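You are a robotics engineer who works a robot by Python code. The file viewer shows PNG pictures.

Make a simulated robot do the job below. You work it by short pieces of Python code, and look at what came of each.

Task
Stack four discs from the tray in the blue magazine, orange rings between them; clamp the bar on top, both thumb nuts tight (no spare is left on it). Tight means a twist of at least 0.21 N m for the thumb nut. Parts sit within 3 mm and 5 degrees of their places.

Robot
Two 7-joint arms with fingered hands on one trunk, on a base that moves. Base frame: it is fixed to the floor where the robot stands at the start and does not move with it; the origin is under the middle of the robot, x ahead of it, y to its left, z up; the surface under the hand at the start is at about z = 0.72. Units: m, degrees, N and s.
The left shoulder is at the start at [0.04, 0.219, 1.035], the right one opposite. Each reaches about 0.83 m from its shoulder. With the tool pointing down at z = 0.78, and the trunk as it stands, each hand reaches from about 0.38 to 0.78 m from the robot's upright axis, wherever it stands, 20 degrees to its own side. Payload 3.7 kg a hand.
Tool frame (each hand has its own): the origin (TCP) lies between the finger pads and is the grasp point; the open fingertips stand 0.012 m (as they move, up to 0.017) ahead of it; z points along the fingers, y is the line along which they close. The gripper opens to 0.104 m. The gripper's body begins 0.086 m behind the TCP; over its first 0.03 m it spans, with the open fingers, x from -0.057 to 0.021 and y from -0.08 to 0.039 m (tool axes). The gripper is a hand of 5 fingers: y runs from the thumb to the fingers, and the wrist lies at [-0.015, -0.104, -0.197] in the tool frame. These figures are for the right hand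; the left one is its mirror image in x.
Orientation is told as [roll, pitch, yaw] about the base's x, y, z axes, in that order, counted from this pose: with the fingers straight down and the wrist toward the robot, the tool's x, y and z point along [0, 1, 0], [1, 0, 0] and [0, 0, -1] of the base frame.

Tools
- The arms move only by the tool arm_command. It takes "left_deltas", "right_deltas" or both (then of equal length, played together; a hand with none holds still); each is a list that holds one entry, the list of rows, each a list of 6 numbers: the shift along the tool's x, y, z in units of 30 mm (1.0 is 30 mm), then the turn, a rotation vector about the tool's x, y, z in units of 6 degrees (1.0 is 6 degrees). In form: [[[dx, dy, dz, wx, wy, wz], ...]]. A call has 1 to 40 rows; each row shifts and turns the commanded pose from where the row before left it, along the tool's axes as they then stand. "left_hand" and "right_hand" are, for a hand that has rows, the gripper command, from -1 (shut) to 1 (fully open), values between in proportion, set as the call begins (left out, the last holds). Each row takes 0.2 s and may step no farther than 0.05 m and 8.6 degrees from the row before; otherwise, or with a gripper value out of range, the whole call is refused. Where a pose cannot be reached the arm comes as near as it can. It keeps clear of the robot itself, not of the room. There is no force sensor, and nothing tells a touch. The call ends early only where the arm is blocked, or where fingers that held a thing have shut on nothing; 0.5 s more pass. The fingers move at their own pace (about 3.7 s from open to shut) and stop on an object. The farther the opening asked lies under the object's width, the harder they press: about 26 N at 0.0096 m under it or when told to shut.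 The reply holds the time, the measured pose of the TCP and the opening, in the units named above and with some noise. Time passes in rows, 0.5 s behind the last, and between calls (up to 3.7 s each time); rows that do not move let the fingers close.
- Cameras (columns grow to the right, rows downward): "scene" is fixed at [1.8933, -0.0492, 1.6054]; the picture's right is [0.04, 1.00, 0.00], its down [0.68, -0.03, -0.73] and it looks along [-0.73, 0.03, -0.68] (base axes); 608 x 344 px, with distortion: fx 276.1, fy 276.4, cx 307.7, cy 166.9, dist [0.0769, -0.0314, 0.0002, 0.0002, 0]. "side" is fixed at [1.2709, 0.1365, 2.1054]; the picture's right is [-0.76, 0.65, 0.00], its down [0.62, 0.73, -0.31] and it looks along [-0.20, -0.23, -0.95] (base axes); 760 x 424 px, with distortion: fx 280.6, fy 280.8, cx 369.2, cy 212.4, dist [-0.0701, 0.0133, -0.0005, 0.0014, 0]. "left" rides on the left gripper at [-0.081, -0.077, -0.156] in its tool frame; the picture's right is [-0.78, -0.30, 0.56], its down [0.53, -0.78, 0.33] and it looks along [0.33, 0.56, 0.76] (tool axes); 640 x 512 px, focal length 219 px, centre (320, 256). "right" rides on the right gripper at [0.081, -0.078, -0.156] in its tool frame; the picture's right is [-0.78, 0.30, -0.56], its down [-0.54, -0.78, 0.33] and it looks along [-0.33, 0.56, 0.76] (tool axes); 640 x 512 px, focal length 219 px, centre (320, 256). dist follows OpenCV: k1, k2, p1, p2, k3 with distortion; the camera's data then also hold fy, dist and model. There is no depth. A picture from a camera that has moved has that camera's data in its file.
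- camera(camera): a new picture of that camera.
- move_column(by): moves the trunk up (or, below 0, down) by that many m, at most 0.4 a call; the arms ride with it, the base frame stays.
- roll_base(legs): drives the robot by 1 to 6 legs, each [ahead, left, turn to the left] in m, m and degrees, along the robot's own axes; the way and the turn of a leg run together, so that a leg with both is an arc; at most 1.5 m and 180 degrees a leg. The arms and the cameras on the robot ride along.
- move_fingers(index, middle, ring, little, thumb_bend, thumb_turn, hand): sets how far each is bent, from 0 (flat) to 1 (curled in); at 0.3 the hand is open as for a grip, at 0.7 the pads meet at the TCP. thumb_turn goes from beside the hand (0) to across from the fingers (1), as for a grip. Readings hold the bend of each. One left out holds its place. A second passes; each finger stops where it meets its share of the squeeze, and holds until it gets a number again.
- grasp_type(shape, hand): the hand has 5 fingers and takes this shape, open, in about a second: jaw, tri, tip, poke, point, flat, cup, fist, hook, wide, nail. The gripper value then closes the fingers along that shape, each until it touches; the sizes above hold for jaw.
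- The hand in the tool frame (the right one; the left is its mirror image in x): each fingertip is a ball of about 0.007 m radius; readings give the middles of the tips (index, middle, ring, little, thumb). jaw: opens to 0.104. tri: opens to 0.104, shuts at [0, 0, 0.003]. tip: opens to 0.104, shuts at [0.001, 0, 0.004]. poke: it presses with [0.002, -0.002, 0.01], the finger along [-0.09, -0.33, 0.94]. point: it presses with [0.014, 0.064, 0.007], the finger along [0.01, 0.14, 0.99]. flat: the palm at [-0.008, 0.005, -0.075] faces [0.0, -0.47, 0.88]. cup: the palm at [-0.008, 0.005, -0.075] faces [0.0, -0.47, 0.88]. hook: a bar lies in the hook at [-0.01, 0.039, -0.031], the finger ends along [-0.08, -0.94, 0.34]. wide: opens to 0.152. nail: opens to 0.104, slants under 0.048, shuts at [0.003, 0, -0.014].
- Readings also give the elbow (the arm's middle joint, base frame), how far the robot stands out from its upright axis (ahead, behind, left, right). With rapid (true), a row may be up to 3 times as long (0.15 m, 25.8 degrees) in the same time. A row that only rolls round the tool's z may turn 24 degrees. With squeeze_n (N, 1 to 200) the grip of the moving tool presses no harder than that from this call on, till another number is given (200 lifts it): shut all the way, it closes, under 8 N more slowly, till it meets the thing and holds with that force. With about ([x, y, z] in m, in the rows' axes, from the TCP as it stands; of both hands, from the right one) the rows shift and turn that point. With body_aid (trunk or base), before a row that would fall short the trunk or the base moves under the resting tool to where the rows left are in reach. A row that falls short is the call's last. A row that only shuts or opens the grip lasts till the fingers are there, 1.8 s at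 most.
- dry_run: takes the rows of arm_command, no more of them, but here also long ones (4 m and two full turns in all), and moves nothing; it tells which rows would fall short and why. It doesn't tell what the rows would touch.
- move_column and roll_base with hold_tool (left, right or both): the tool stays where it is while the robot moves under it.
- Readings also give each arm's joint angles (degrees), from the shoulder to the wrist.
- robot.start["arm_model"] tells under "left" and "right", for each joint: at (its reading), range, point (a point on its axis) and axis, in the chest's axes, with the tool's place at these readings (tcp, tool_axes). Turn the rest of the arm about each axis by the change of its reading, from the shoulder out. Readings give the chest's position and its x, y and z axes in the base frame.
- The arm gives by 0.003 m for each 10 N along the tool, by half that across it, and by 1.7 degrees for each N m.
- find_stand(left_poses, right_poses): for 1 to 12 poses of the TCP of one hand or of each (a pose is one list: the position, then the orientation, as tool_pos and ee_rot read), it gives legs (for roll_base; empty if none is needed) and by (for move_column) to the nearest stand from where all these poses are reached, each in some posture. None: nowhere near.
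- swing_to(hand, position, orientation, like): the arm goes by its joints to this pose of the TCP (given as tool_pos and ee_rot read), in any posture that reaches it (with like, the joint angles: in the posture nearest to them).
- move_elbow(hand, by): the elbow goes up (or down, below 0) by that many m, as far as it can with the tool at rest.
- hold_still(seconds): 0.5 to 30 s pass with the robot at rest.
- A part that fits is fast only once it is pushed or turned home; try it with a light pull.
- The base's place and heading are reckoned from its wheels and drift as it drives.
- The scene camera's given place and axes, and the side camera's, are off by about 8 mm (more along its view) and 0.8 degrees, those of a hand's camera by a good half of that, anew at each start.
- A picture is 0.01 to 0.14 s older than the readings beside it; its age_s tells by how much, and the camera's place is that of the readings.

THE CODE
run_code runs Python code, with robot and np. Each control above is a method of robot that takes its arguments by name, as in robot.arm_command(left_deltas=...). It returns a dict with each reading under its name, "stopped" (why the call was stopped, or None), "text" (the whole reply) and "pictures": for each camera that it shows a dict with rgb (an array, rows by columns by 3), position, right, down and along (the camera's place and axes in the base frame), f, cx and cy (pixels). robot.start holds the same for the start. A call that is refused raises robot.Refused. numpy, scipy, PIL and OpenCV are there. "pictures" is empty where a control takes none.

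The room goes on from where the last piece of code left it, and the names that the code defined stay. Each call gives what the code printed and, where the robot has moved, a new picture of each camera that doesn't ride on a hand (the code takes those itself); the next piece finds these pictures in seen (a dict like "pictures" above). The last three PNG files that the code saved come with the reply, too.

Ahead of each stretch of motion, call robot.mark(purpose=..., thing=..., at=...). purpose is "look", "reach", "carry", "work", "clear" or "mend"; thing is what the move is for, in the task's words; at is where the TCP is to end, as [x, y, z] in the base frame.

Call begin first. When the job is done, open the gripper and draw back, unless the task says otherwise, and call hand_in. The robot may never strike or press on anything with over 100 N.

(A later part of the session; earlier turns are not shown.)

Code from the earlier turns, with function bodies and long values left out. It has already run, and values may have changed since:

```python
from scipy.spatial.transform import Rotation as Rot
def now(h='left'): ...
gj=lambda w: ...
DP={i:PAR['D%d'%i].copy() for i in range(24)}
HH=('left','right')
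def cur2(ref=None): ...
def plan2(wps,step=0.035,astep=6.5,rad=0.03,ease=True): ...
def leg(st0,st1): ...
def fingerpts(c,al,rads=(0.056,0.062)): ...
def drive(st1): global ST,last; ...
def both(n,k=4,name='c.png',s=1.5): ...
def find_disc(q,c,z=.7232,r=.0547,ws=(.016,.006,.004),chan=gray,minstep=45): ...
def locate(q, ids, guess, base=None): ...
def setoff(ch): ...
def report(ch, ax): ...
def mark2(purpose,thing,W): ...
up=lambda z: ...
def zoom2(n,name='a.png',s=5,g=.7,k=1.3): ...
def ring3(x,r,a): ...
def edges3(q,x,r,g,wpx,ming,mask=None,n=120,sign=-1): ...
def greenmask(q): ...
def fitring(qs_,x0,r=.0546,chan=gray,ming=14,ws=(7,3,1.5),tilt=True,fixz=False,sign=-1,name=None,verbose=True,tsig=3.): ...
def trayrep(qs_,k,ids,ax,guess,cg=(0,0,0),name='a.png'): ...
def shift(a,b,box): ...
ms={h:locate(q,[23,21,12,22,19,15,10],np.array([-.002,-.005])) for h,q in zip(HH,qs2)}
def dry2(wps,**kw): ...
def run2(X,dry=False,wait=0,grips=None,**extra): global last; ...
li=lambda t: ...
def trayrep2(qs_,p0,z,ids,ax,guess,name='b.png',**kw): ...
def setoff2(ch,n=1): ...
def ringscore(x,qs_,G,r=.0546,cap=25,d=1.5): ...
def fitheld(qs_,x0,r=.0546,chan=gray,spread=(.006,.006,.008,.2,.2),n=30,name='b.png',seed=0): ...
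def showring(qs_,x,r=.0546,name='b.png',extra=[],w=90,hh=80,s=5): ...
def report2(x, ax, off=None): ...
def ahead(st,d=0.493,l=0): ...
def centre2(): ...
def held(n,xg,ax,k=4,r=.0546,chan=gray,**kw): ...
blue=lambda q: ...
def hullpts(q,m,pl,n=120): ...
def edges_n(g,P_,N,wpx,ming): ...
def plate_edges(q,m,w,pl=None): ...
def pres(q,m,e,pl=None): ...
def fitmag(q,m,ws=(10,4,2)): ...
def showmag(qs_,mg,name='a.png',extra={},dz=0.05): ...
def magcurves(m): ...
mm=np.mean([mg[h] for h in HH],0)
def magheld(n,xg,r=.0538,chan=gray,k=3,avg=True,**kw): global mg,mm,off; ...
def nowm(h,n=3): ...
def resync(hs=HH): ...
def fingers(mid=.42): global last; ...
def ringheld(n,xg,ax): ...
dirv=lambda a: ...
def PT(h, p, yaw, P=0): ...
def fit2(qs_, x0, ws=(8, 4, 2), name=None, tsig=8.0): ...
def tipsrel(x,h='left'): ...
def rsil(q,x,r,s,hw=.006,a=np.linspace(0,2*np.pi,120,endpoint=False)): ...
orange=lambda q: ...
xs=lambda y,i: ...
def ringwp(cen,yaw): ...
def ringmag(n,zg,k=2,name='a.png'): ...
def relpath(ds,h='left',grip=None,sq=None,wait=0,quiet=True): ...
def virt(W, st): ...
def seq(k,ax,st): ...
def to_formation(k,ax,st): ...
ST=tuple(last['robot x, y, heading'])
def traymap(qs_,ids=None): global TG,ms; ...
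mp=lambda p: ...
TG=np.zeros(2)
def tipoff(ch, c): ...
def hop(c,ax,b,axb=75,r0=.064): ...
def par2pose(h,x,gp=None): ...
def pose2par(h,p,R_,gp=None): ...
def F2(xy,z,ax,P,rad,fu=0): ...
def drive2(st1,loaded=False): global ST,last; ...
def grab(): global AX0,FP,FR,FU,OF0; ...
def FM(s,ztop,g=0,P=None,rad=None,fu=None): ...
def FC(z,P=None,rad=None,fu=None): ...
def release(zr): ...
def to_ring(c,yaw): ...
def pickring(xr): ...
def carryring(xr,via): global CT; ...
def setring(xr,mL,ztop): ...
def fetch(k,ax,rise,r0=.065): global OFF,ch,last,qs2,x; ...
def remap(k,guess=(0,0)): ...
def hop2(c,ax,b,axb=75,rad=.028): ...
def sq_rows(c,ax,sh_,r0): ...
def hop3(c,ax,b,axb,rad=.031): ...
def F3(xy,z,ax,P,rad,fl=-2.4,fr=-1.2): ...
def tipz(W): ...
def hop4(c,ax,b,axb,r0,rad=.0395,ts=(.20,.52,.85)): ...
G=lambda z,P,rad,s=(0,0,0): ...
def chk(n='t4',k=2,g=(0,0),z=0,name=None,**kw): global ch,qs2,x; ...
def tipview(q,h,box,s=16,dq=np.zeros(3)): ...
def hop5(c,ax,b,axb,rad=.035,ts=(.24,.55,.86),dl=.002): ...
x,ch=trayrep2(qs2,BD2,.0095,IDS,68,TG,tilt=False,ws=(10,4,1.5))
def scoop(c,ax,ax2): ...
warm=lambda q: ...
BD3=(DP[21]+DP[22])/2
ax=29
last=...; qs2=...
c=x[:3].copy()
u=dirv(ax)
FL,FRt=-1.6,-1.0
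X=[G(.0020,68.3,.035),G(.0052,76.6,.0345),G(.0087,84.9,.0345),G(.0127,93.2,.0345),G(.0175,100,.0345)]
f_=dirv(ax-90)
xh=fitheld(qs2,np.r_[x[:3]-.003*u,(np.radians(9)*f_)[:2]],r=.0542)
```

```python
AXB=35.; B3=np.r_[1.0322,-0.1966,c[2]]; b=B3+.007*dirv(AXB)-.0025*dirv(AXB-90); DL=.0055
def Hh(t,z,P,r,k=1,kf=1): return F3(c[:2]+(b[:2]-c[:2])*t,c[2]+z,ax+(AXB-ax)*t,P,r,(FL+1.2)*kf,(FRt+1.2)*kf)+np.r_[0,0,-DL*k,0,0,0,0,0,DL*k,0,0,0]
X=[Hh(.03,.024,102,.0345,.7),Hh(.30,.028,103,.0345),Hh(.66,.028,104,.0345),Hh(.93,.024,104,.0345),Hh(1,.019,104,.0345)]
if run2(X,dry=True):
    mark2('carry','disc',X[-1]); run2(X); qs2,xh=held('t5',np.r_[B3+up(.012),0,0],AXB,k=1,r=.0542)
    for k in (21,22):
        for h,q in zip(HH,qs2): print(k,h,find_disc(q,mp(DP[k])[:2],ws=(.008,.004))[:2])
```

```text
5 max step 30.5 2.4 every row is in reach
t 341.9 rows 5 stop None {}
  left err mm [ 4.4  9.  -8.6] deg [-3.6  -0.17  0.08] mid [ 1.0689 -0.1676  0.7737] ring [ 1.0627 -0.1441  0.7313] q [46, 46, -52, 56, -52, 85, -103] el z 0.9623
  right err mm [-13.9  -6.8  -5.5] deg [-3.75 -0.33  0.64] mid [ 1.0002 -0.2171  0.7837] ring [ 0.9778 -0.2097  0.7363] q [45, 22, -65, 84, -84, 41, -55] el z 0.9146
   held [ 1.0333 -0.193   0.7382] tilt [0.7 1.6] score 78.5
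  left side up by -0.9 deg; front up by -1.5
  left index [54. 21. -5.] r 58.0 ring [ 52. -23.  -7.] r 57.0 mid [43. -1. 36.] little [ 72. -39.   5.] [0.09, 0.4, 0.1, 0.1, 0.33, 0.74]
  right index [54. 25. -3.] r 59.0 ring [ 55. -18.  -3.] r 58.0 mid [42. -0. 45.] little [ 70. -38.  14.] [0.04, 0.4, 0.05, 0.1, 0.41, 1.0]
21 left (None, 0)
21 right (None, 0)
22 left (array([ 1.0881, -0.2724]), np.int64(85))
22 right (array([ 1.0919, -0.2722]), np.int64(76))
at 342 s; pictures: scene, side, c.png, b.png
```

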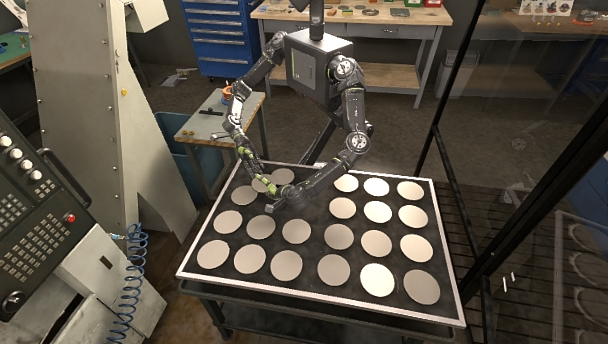

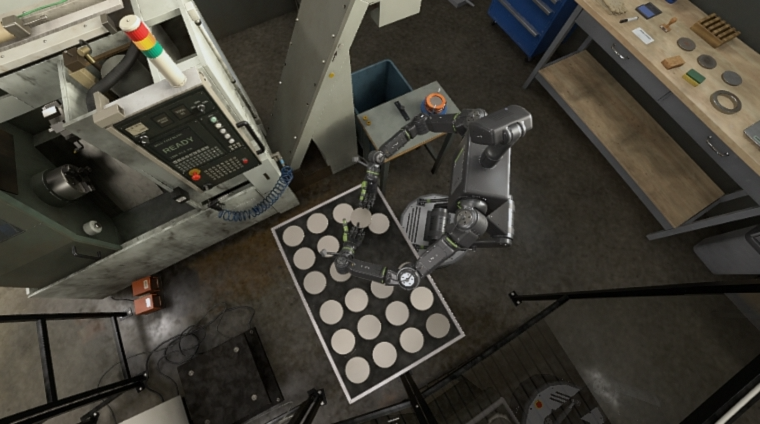

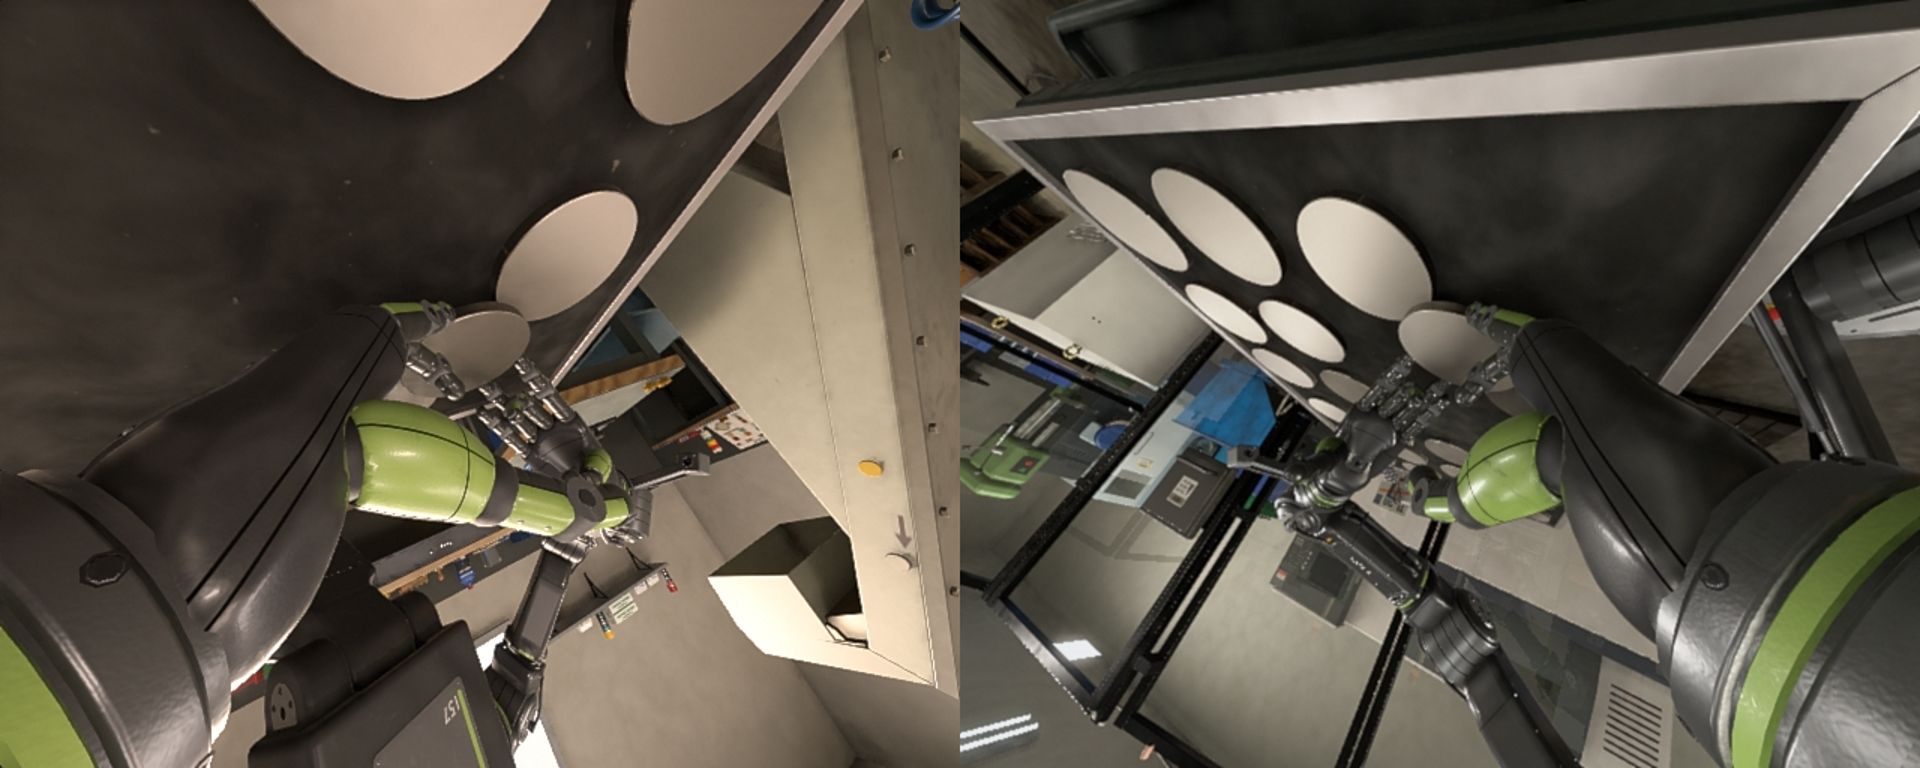

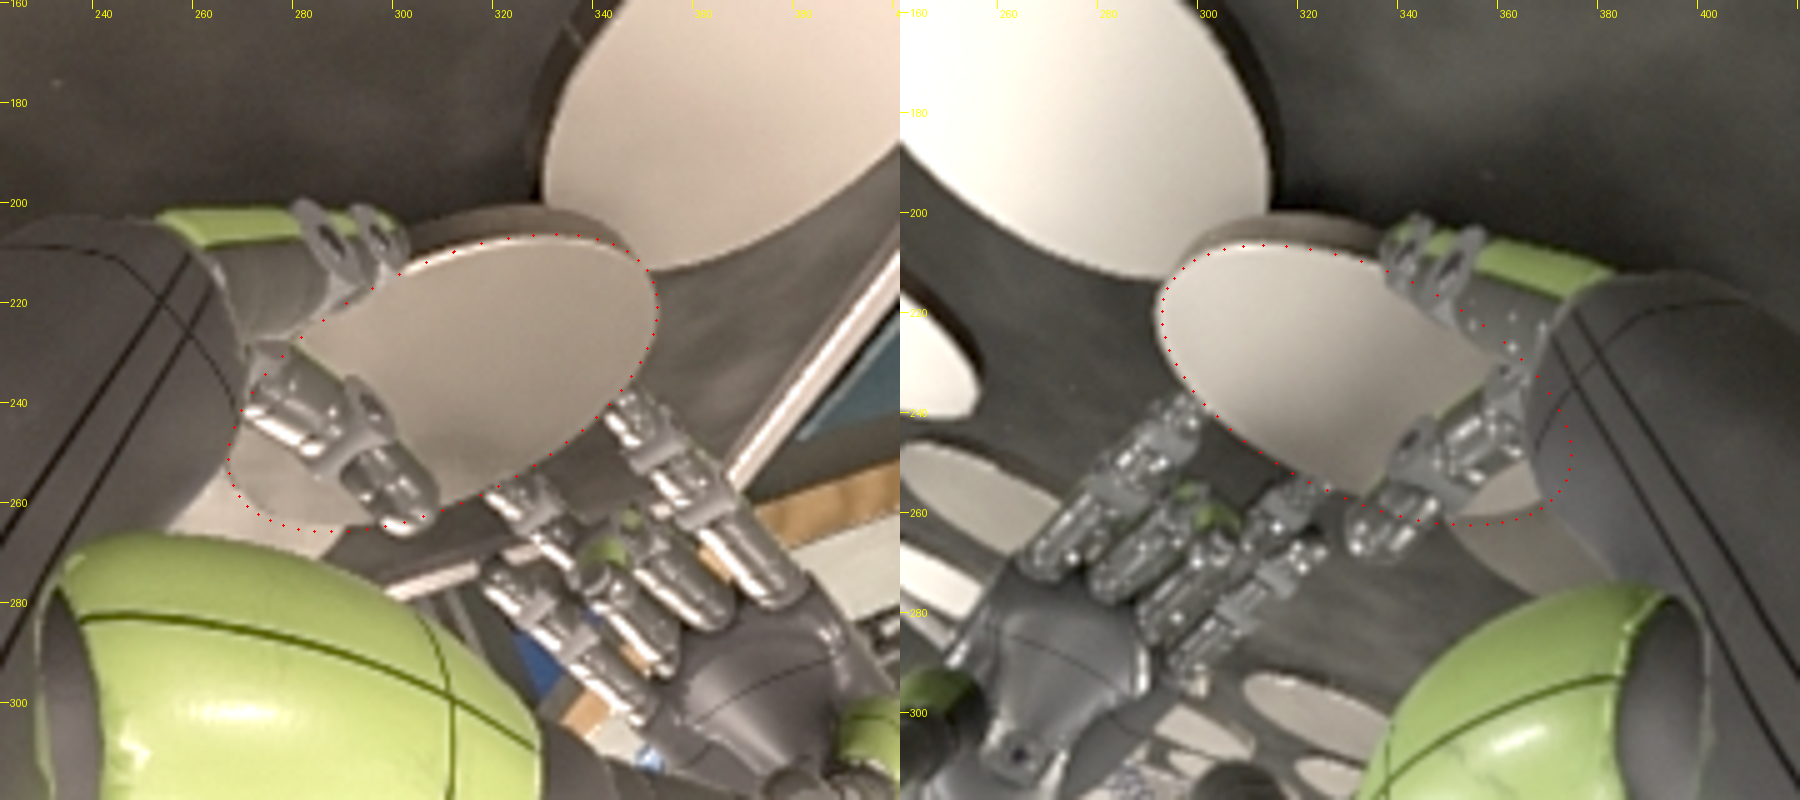

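```python
uB=dirv(AXB); b=b+.002*dirv(AXB-90)
def Hr(s,z,P,r,k): return F2(b-.007*s*uB,c[2]+z,AXB,P,r)+np.r_[0,0,-DL*k,0,0,0,0,0,DL*k,0,0,0]
X=[Hr(0,.013,104,.0355,.9),Hr(.45,.008,102,.044,.6),Hr(.9,.004,98,.054,.3),Hr(1,.004,92,.065,0),Hr(1,.006,85,.069,0),Hr(1,.007,78,.070,0),Hr(1,.007,71,.070,0)]
if run2(X,dry=True):
    mark2('carry','disc',X[0]); run2(X); mark2('reach','disc',X[-1]); fingers(.38)
    for h in HH:
        if max(abs(last[h+'_bend'][i]-.1) for i in(0,2))>.025: last=robot.move_fingers(index=0.1,ring=0.1,hand=h); print(last['left_bend'],last['right_bend'])
    IDS=[16,20,13,22,14,18,10,12]
    qs2=both('t4',k=2); x,ch=trayrep2(qs2,BD3,.0095,IDS,AXB,TG,tilt=False,ws=(10,4,1.5))
```

```text
7 max step 10.8 7.0 every row is in reach
t 343.8 rows 7 stop None {}
  left err mm [-5.1  1.8 -1.9] deg [ 0.06 -0.28  0.2 ] mid [ 1.0635 -0.1741  0.7637] ring [ 1.0655 -0.1476  0.7399] q [56, 52, -65, 82, -77, 73, -76] el z 1.0053
  right err mm [-6.   4.1  1.6] deg [-0.15 -0.39  0.55] mid [ 0.9946 -0.2183  0.764 ] ring [ 0.9676 -0.2176  0.7372] q [63, 14, -79, 83, -104, 58, -22] el z 0.9823
  left [[-0.0094, 0.0855, -0.0128], [0.0103, 0.0491, 0.0048], [0.0316, 0.0858, -0.0133], [0.0502, 0.0714, -0.0298], [-0.0443, -0.0521, -0.0041]] [0.09, 0.38, 0.1, 0.1, 0.33, 0.75]
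  right [[0.0091, 0.0845, -0.0122], [-0.011, 0.0492, 0.0043], [-0.0299, 0.0863, -0.0135], [-0.0499, 0.0711, -0.0301], [0.0005, -0.0206, 0.0027]] [0.1, 0.38, 0.1, 0.1, 0.41, 1.0]
  tray [16, 20, 22] [  2.6  16.5 724.2] 1.39 rms 0.27
  tray [16, 20, 13, 22, 14, 18, 10, 12] [  0.9  16.7 725.1] 1.32 rms 0.24
   ring fit [ 1.0295 -0.1969  0.7344] tilt [-0.  0.] inliers [69, 87]
   from guess [-3.8 -2.8  9.8] hand offsets {'left': array([-0.6,  0.2, -0.5]), 'right': array([ 0.6, -0.2,  0.5])}
  left index [69.8 21.6 -1.8] r 73.1 ring [ 70.2 -19.4  -2.1] r 72.9 mid [41.  2. 27.] thumb [ 17.  56. 126.] rigid [70.3  1.8 -1.4]
  right index [67.8 17.9 -1.9] r 70.1 ring [ 69.7 -21.1  -2.8] r 72.8 mid [41. -2. 26.] thumb [19. 10. 93.] rigid [69.  -1.8 -2.2]
at 346 s; pictures: scene, side, c.png, b.png
```

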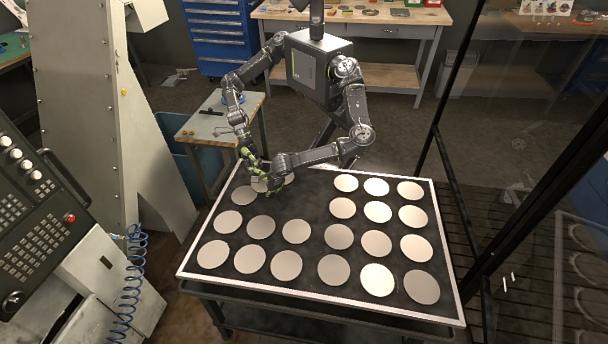

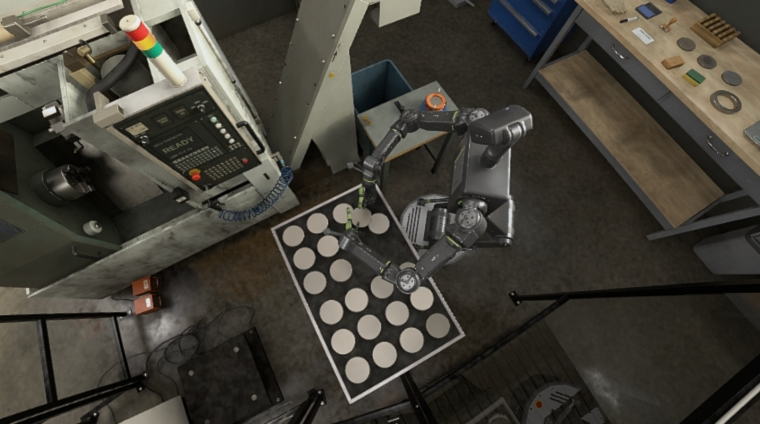

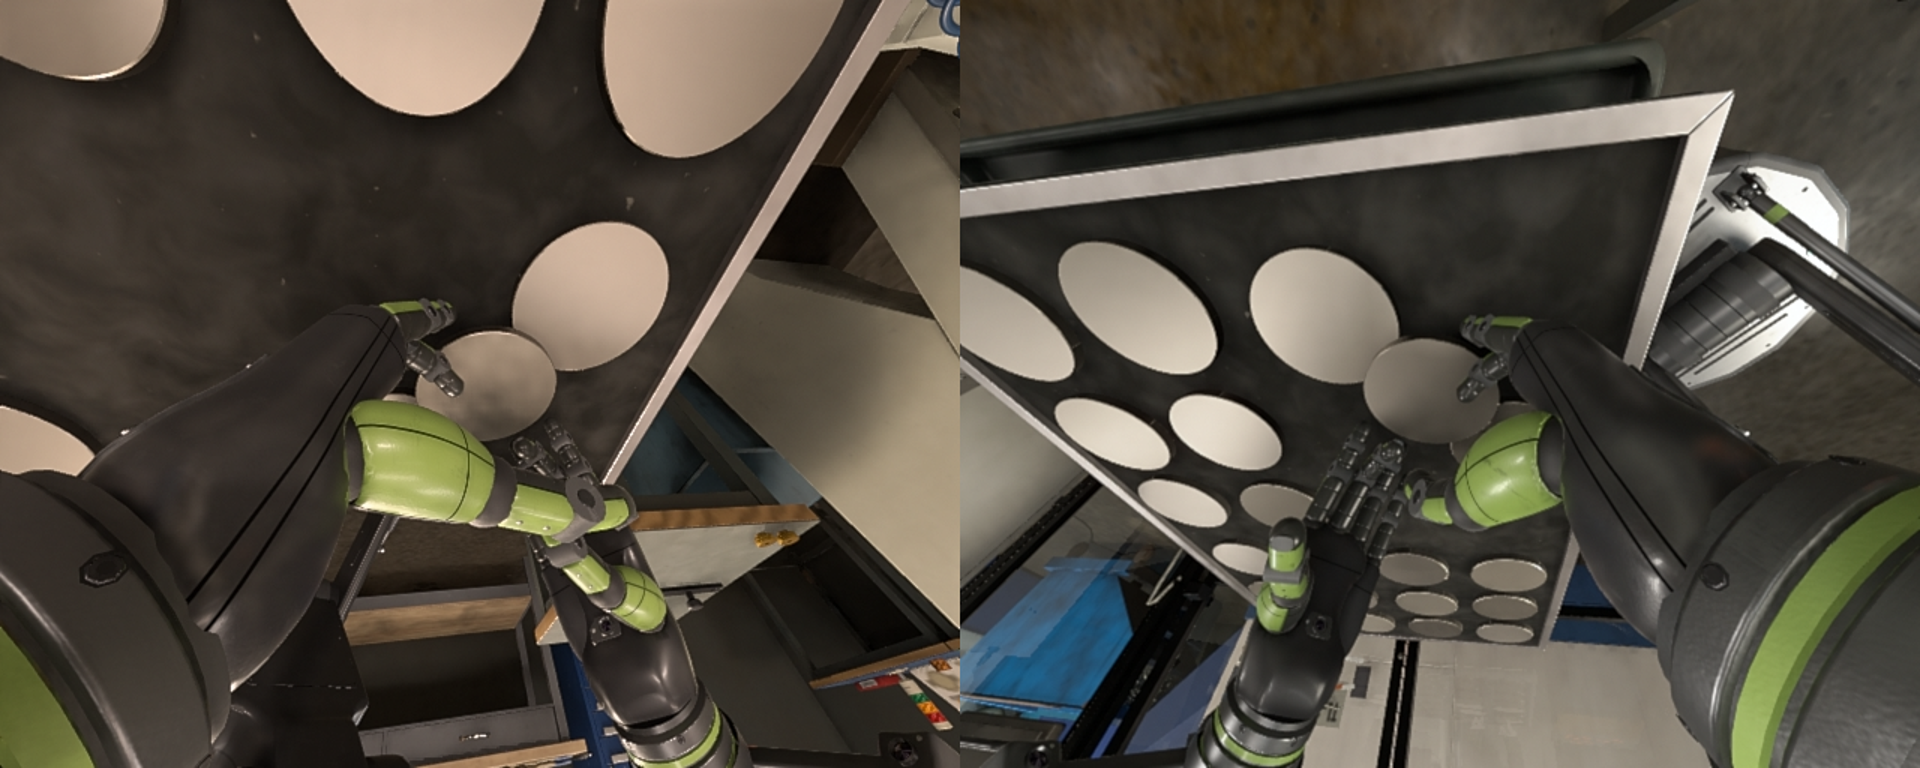

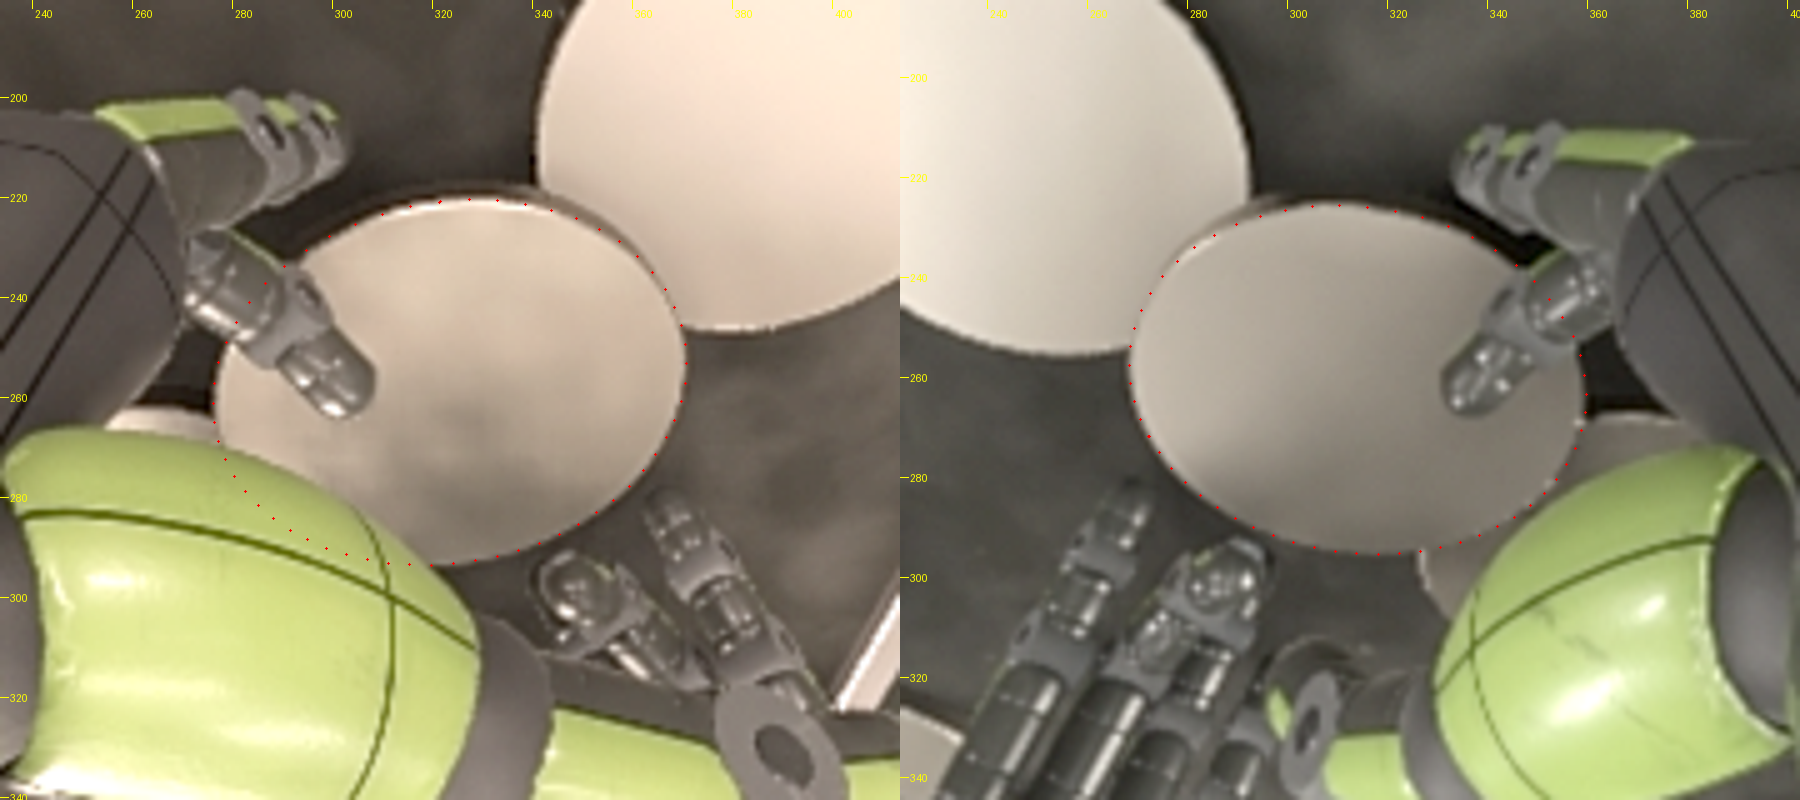

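```python
c=x[:3].copy(); tipoff(ch,c); X=scoop(c,AXB,AXB+1)
if run2(X,dry=True):
    mark2('carry','disc',X[-1]); run2(X,wait=1)
    qs2,xh=held('t5',c+up(.038),AXB+1,k=1,r=.0540); print(last['left_fingertips'],last['right_fingertips'])
```

```text
OFF {'left': array([ 6.3, -2.4,  1.6]), 'right': array([ 6.5, -4.8, -1.1])}
10 max step 13.3 6.0 every row is in reach
t 348.5 rows 10 stop None {}
  left err mm [-3.9  4.3 -5.6] deg [-0.68  0.15  0.34] mid [ 1.055  -0.1777  0.793 ] ring [ 1.053  -0.1556  0.7527] q [46, 49, -53, 66, -52, 80, -97] el z 0.9746
  right err mm [-6.2  0.2 -3.5] deg [-0.44 -0.4   0.55] mid [ 1.0052 -0.2179  0.7941] ring [ 0.986  -0.2047  0.7551] q [48, 21, -65, 84, -84, 42, -53] el z 0.9221
   held [ 1.033  -0.1978  0.7696] tilt [5.1 4.4] score 112.1
  left side up by -0.5 deg; front up by -6.7
  left index [ 45.  22. -19.] r 50.0 ring [ 41. -20. -19.] r 46.0 mid [30. -6. 23.] little [ 59. -41.  -9.] [0.05, 0.38, 0.1, 0.1, 0.33, 0.76]
  right index [ 46.  22. -16.] r 51.0 ring [ 42. -20. -17.] r 47.0 mid [35. -3. 24.] little [ 64. -38.  -9.] [0.09, 0.38, 0.12, 0.1, 0.43, 1.0]
[[-0.0114, 0.091, -0.0183], [0.011, 0.0489, 0.0037], [0.0303, 0.0867, -0.0139], [0.0502, 0.0714, -0.0298], [-0.0443, -0.0521, -0.0041]] [[0.0093, 0.0867, -0.015], [-0.0112, 0.0473, 0.0035], [-0.0329, 0.0847, -0.0105], [-0.0499, 0.0711, -0.0301], [0.0003, -0.02, 0.0023]]
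at 349 s; pictures: scene, side, c.png, b.png
```

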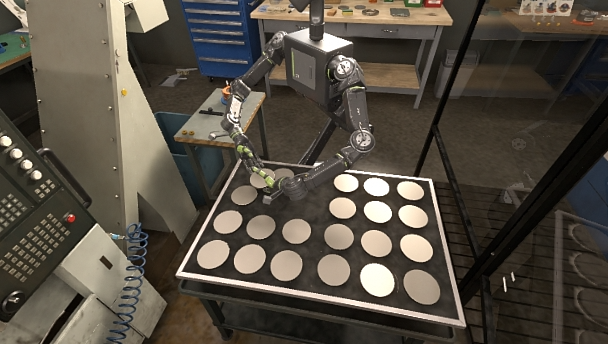

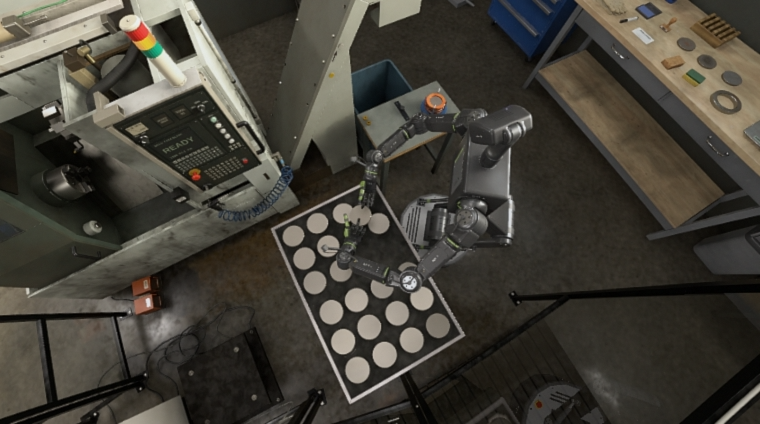

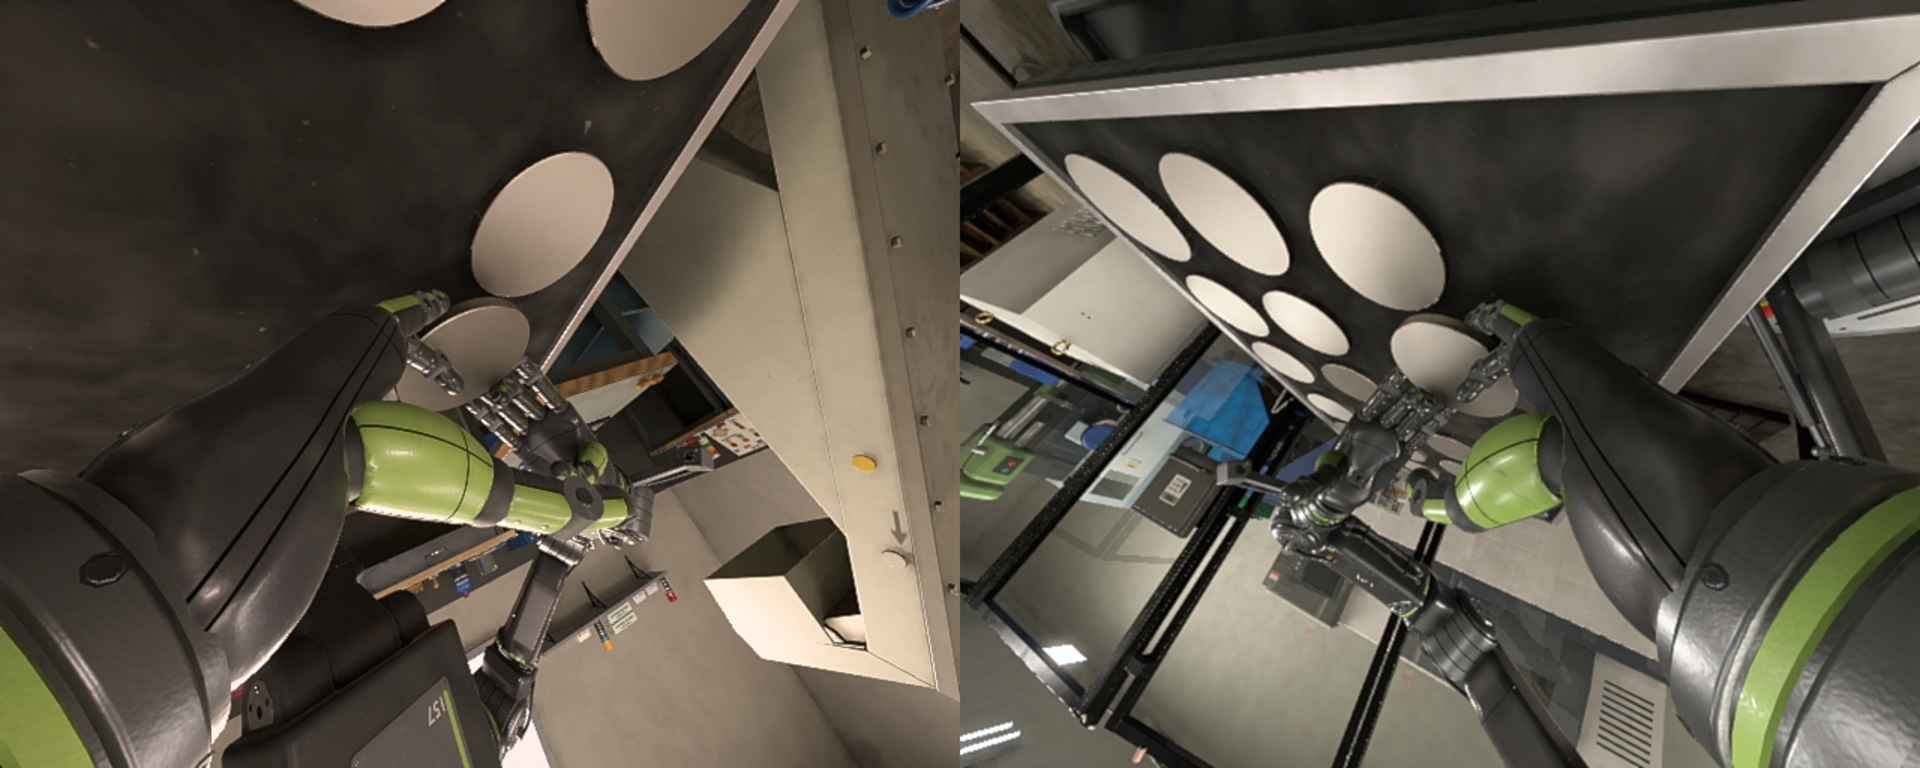

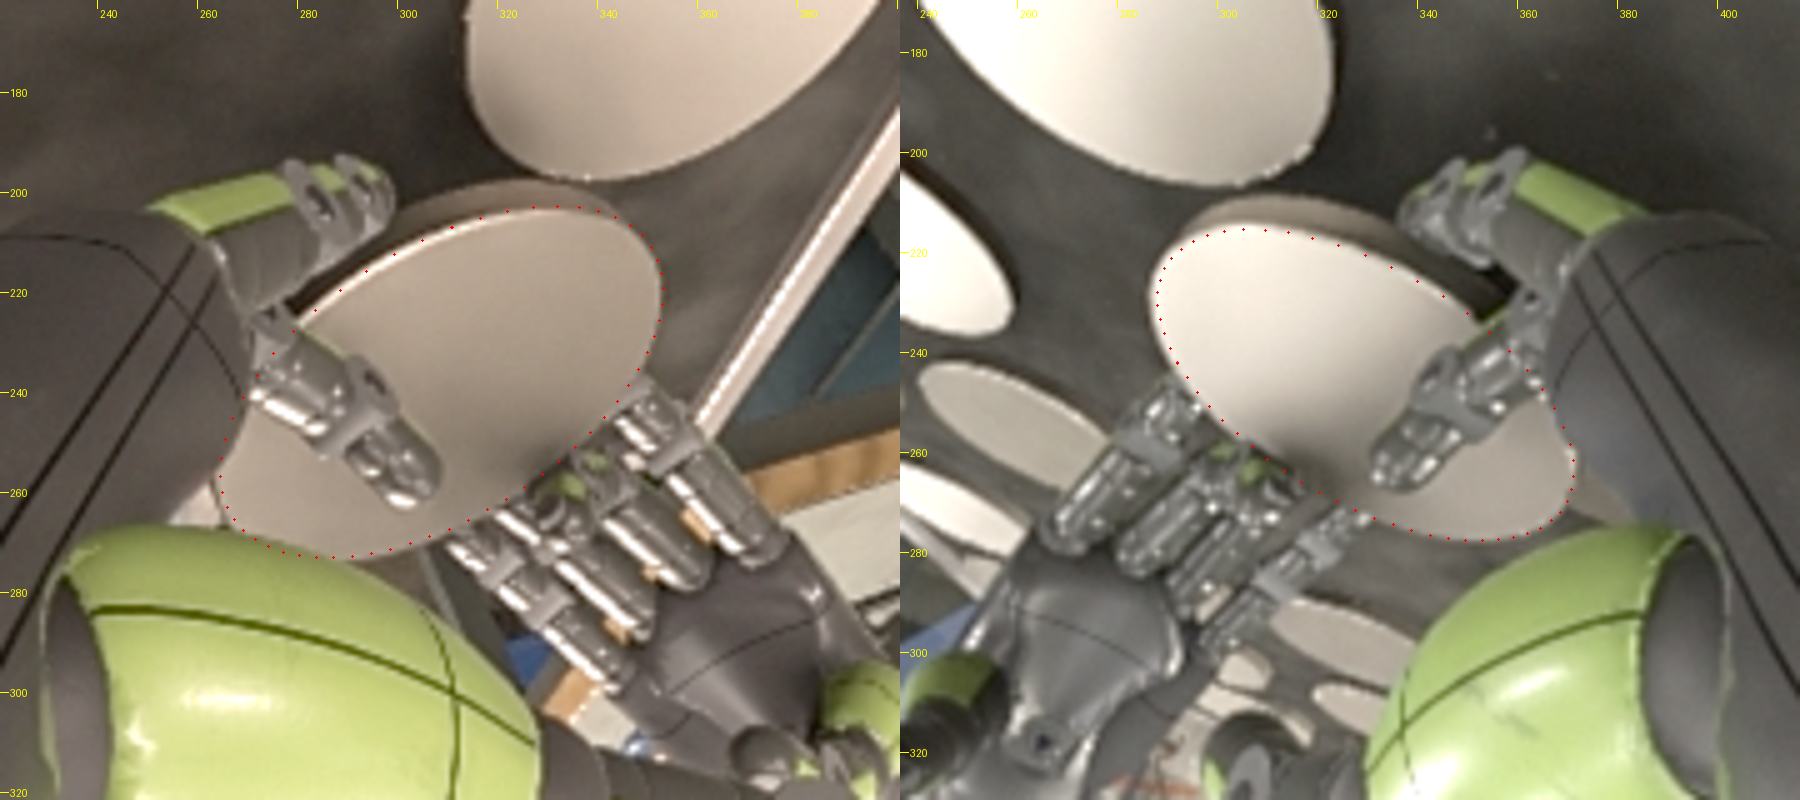

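```python
last=robot.move_fingers(index=0.10,hand='left'); print(last['time'],last['left_bend'],last['right_bend'])
qs2,xh=held('t6',np.r_[xh[:3],xh[3:]*.4],AXB+1,k=1,r=.0540)
fup=lambda x,ax:np.degrees(np.arcsin((Rot.from_rotvec([x[3],x[4],0]).as_matrix()@dirv(ax-90))[2]))
fu_=float(np.clip(-fup(xh,AXB+1),-2,6))
if np.degrees(np.hypot(*xh[3:]))<9:
    d0=xh[:3]-centre2(); W=F2(ahead(ST),0.858,ST[2]+87.2,100,.0385,fu_); X=plan2([W],step=0.025); axc=W[3]
    if run2(X,dry=True):
        mark2('carry','disc',W); run2(X)
        qs2,xh=held('t7',centre2()+d0,axc,k=1,r=.0540)
        if np.degrees(np.hypot(*xh[3:]))<8 and np.linalg.norm(xh[:3]-centre2()-d0)<.007:
            robot.mark(purpose='carry',thing='disc',at=[0.31,-0.47,0.95]); d1=xh[:3]-np.mean([pose2par(h,*now(h))[:3] for h in HH],0)
            Rz,t=drive2((0.345,0.020,-98.),loaded=True)
            xg=np.r_[Rz@xh[:3]+t,(Rz@np.r_[xh[3:],0])[:2]]; print(cur2().round(4))
            xh,xa=magheld('m8',xg,k=1,avg=False); print(mm)
```

```text
350.1 [0.04, 0.37, 0.12, 0.1, 0.33, 0.76] [0.09, 0.39, 0.13, 0.1, 0.44, 1.0]
   held [ 1.033  -0.1979  0.7702] tilt [6.4 5.3] score 111.4
  left side up by -0.5 deg; front up by -8.3
  left index [ 45.  22. -19.] r 50.0 ring [ 39. -20. -17.] r 44.0 mid [28. -7. 21.] little [ 59. -41. -11.] [0.04, 0.37, 0.12, 0.1, 0.33, 0.76]
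  right index [ 47.  23. -16.] r 52.0 ring [ 42. -19. -16.] r 46.0 mid [35. -2. 23.] little [ 64. -37. -11.] [0.09, 0.39, 0.13, 0.1, 0.44, 1.0]
9 max step 23.9 0.8 every row is in reach
t 352.4 rows 9 stop None {}
  left err mm [-4.9  4.9 -3.5] deg [-0.89  0.07  0.12] mid [ 0.9396 -0.2962  0.8933] ring [ 0.9388 -0.2778  0.8553] q [55, 42, -56, 90, -63, 60, -70] el z 0.9854
  right err mm [-4.   0.4 -1.1] deg [-0.92  0.18  0.94] mid [ 0.8937 -0.3377  0.895 ] ring [ 0.8774 -0.3287  0.8556] q [51, 43, -53, 95, -69, 57, -62] el z 0.9757
   held [ 0.9215 -0.3177  0.8711] tilt [ 1.1 -0.8] score 87.6
  left side up by 1.3 deg; front up by -0.4
  left index [ 42.  18. -19.] r 46.0 ring [ 38. -21. -17.] r 43.0 mid [28. -6. 22.] little [ 58. -42. -10.] [0.06, 0.37, 0.12, 0.1, 0.33, 0.76]
  right index [ 46.  22. -16.] r 51.0 ring [ 42. -18. -15.] r 46.0 mid [34. -1. 25.] little [ 62. -37.  -6.] [0.09, 0.39, 0.12, 0.1, 0.43, 1.0]
t 355.5 leg [ -0.038  -0.261 -48.6  ] at (0.3558, 0.0262, -97.0) None None
  left err mm [-8.6 -4.3  0.5] deg [ 0.26 -0.16  0.18] mid [ 0.3193 -0.4677  0.8958] ring [ 0.3305 -0.4543  0.8546] q [54, 43, -56, 90, -63, 60, -70] el z 0.9881
  right err mm [-9.  -5.2 -0.6] deg [ 0.13 -0.41  0.56] mid [ 0.2594 -0.462   0.8956] ring [ 0.2525 -0.4426  0.8561] q [51, 43, -52, 95, -69, 57, -62] el z 0.9738
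[  0.3377  -0.4695   0.856   -9.8     99.1071  -6.       0.2551  -0.4596   0.8558 170.2     99.0802   6.    ]
   mag [ 0.2764 -0.4659  0.7373] 71 0.16
   mag [ 0.2749 -0.4681  0.7356] 75 0.23
   held [ 0.2868 -0.4675  0.8732] tilt [0.  1.2] score 130.3
  part - mag (A,D,z) [  9.1   6.5 136.8] cmd centre - mag [ 18.7   9.3 119.5]
  left side up by -1.1 deg; front up by 0.2
  left index [ 46.  22. -20.] r 51.0 ring [ 41. -19. -19.] r 45.0 mid [31. -4. 22.] little [ 60. -40.  -9.] [0.05, 0.38, 0.11, 0.1, 0.33, 0.76]
  right index [ 41.  21. -18.] r 46.0 ring [ 37. -20. -17.] r 42.0 mid [28. -2. 23.] little [ 59. -38. -11.] [0.1, 0.39, 0.12, 0.1, 0.42, 1.0]
[ 0.2757 -0.467   0.7364]
at 356 s; pictures: scene, side, b.png, c.png, a.png
```

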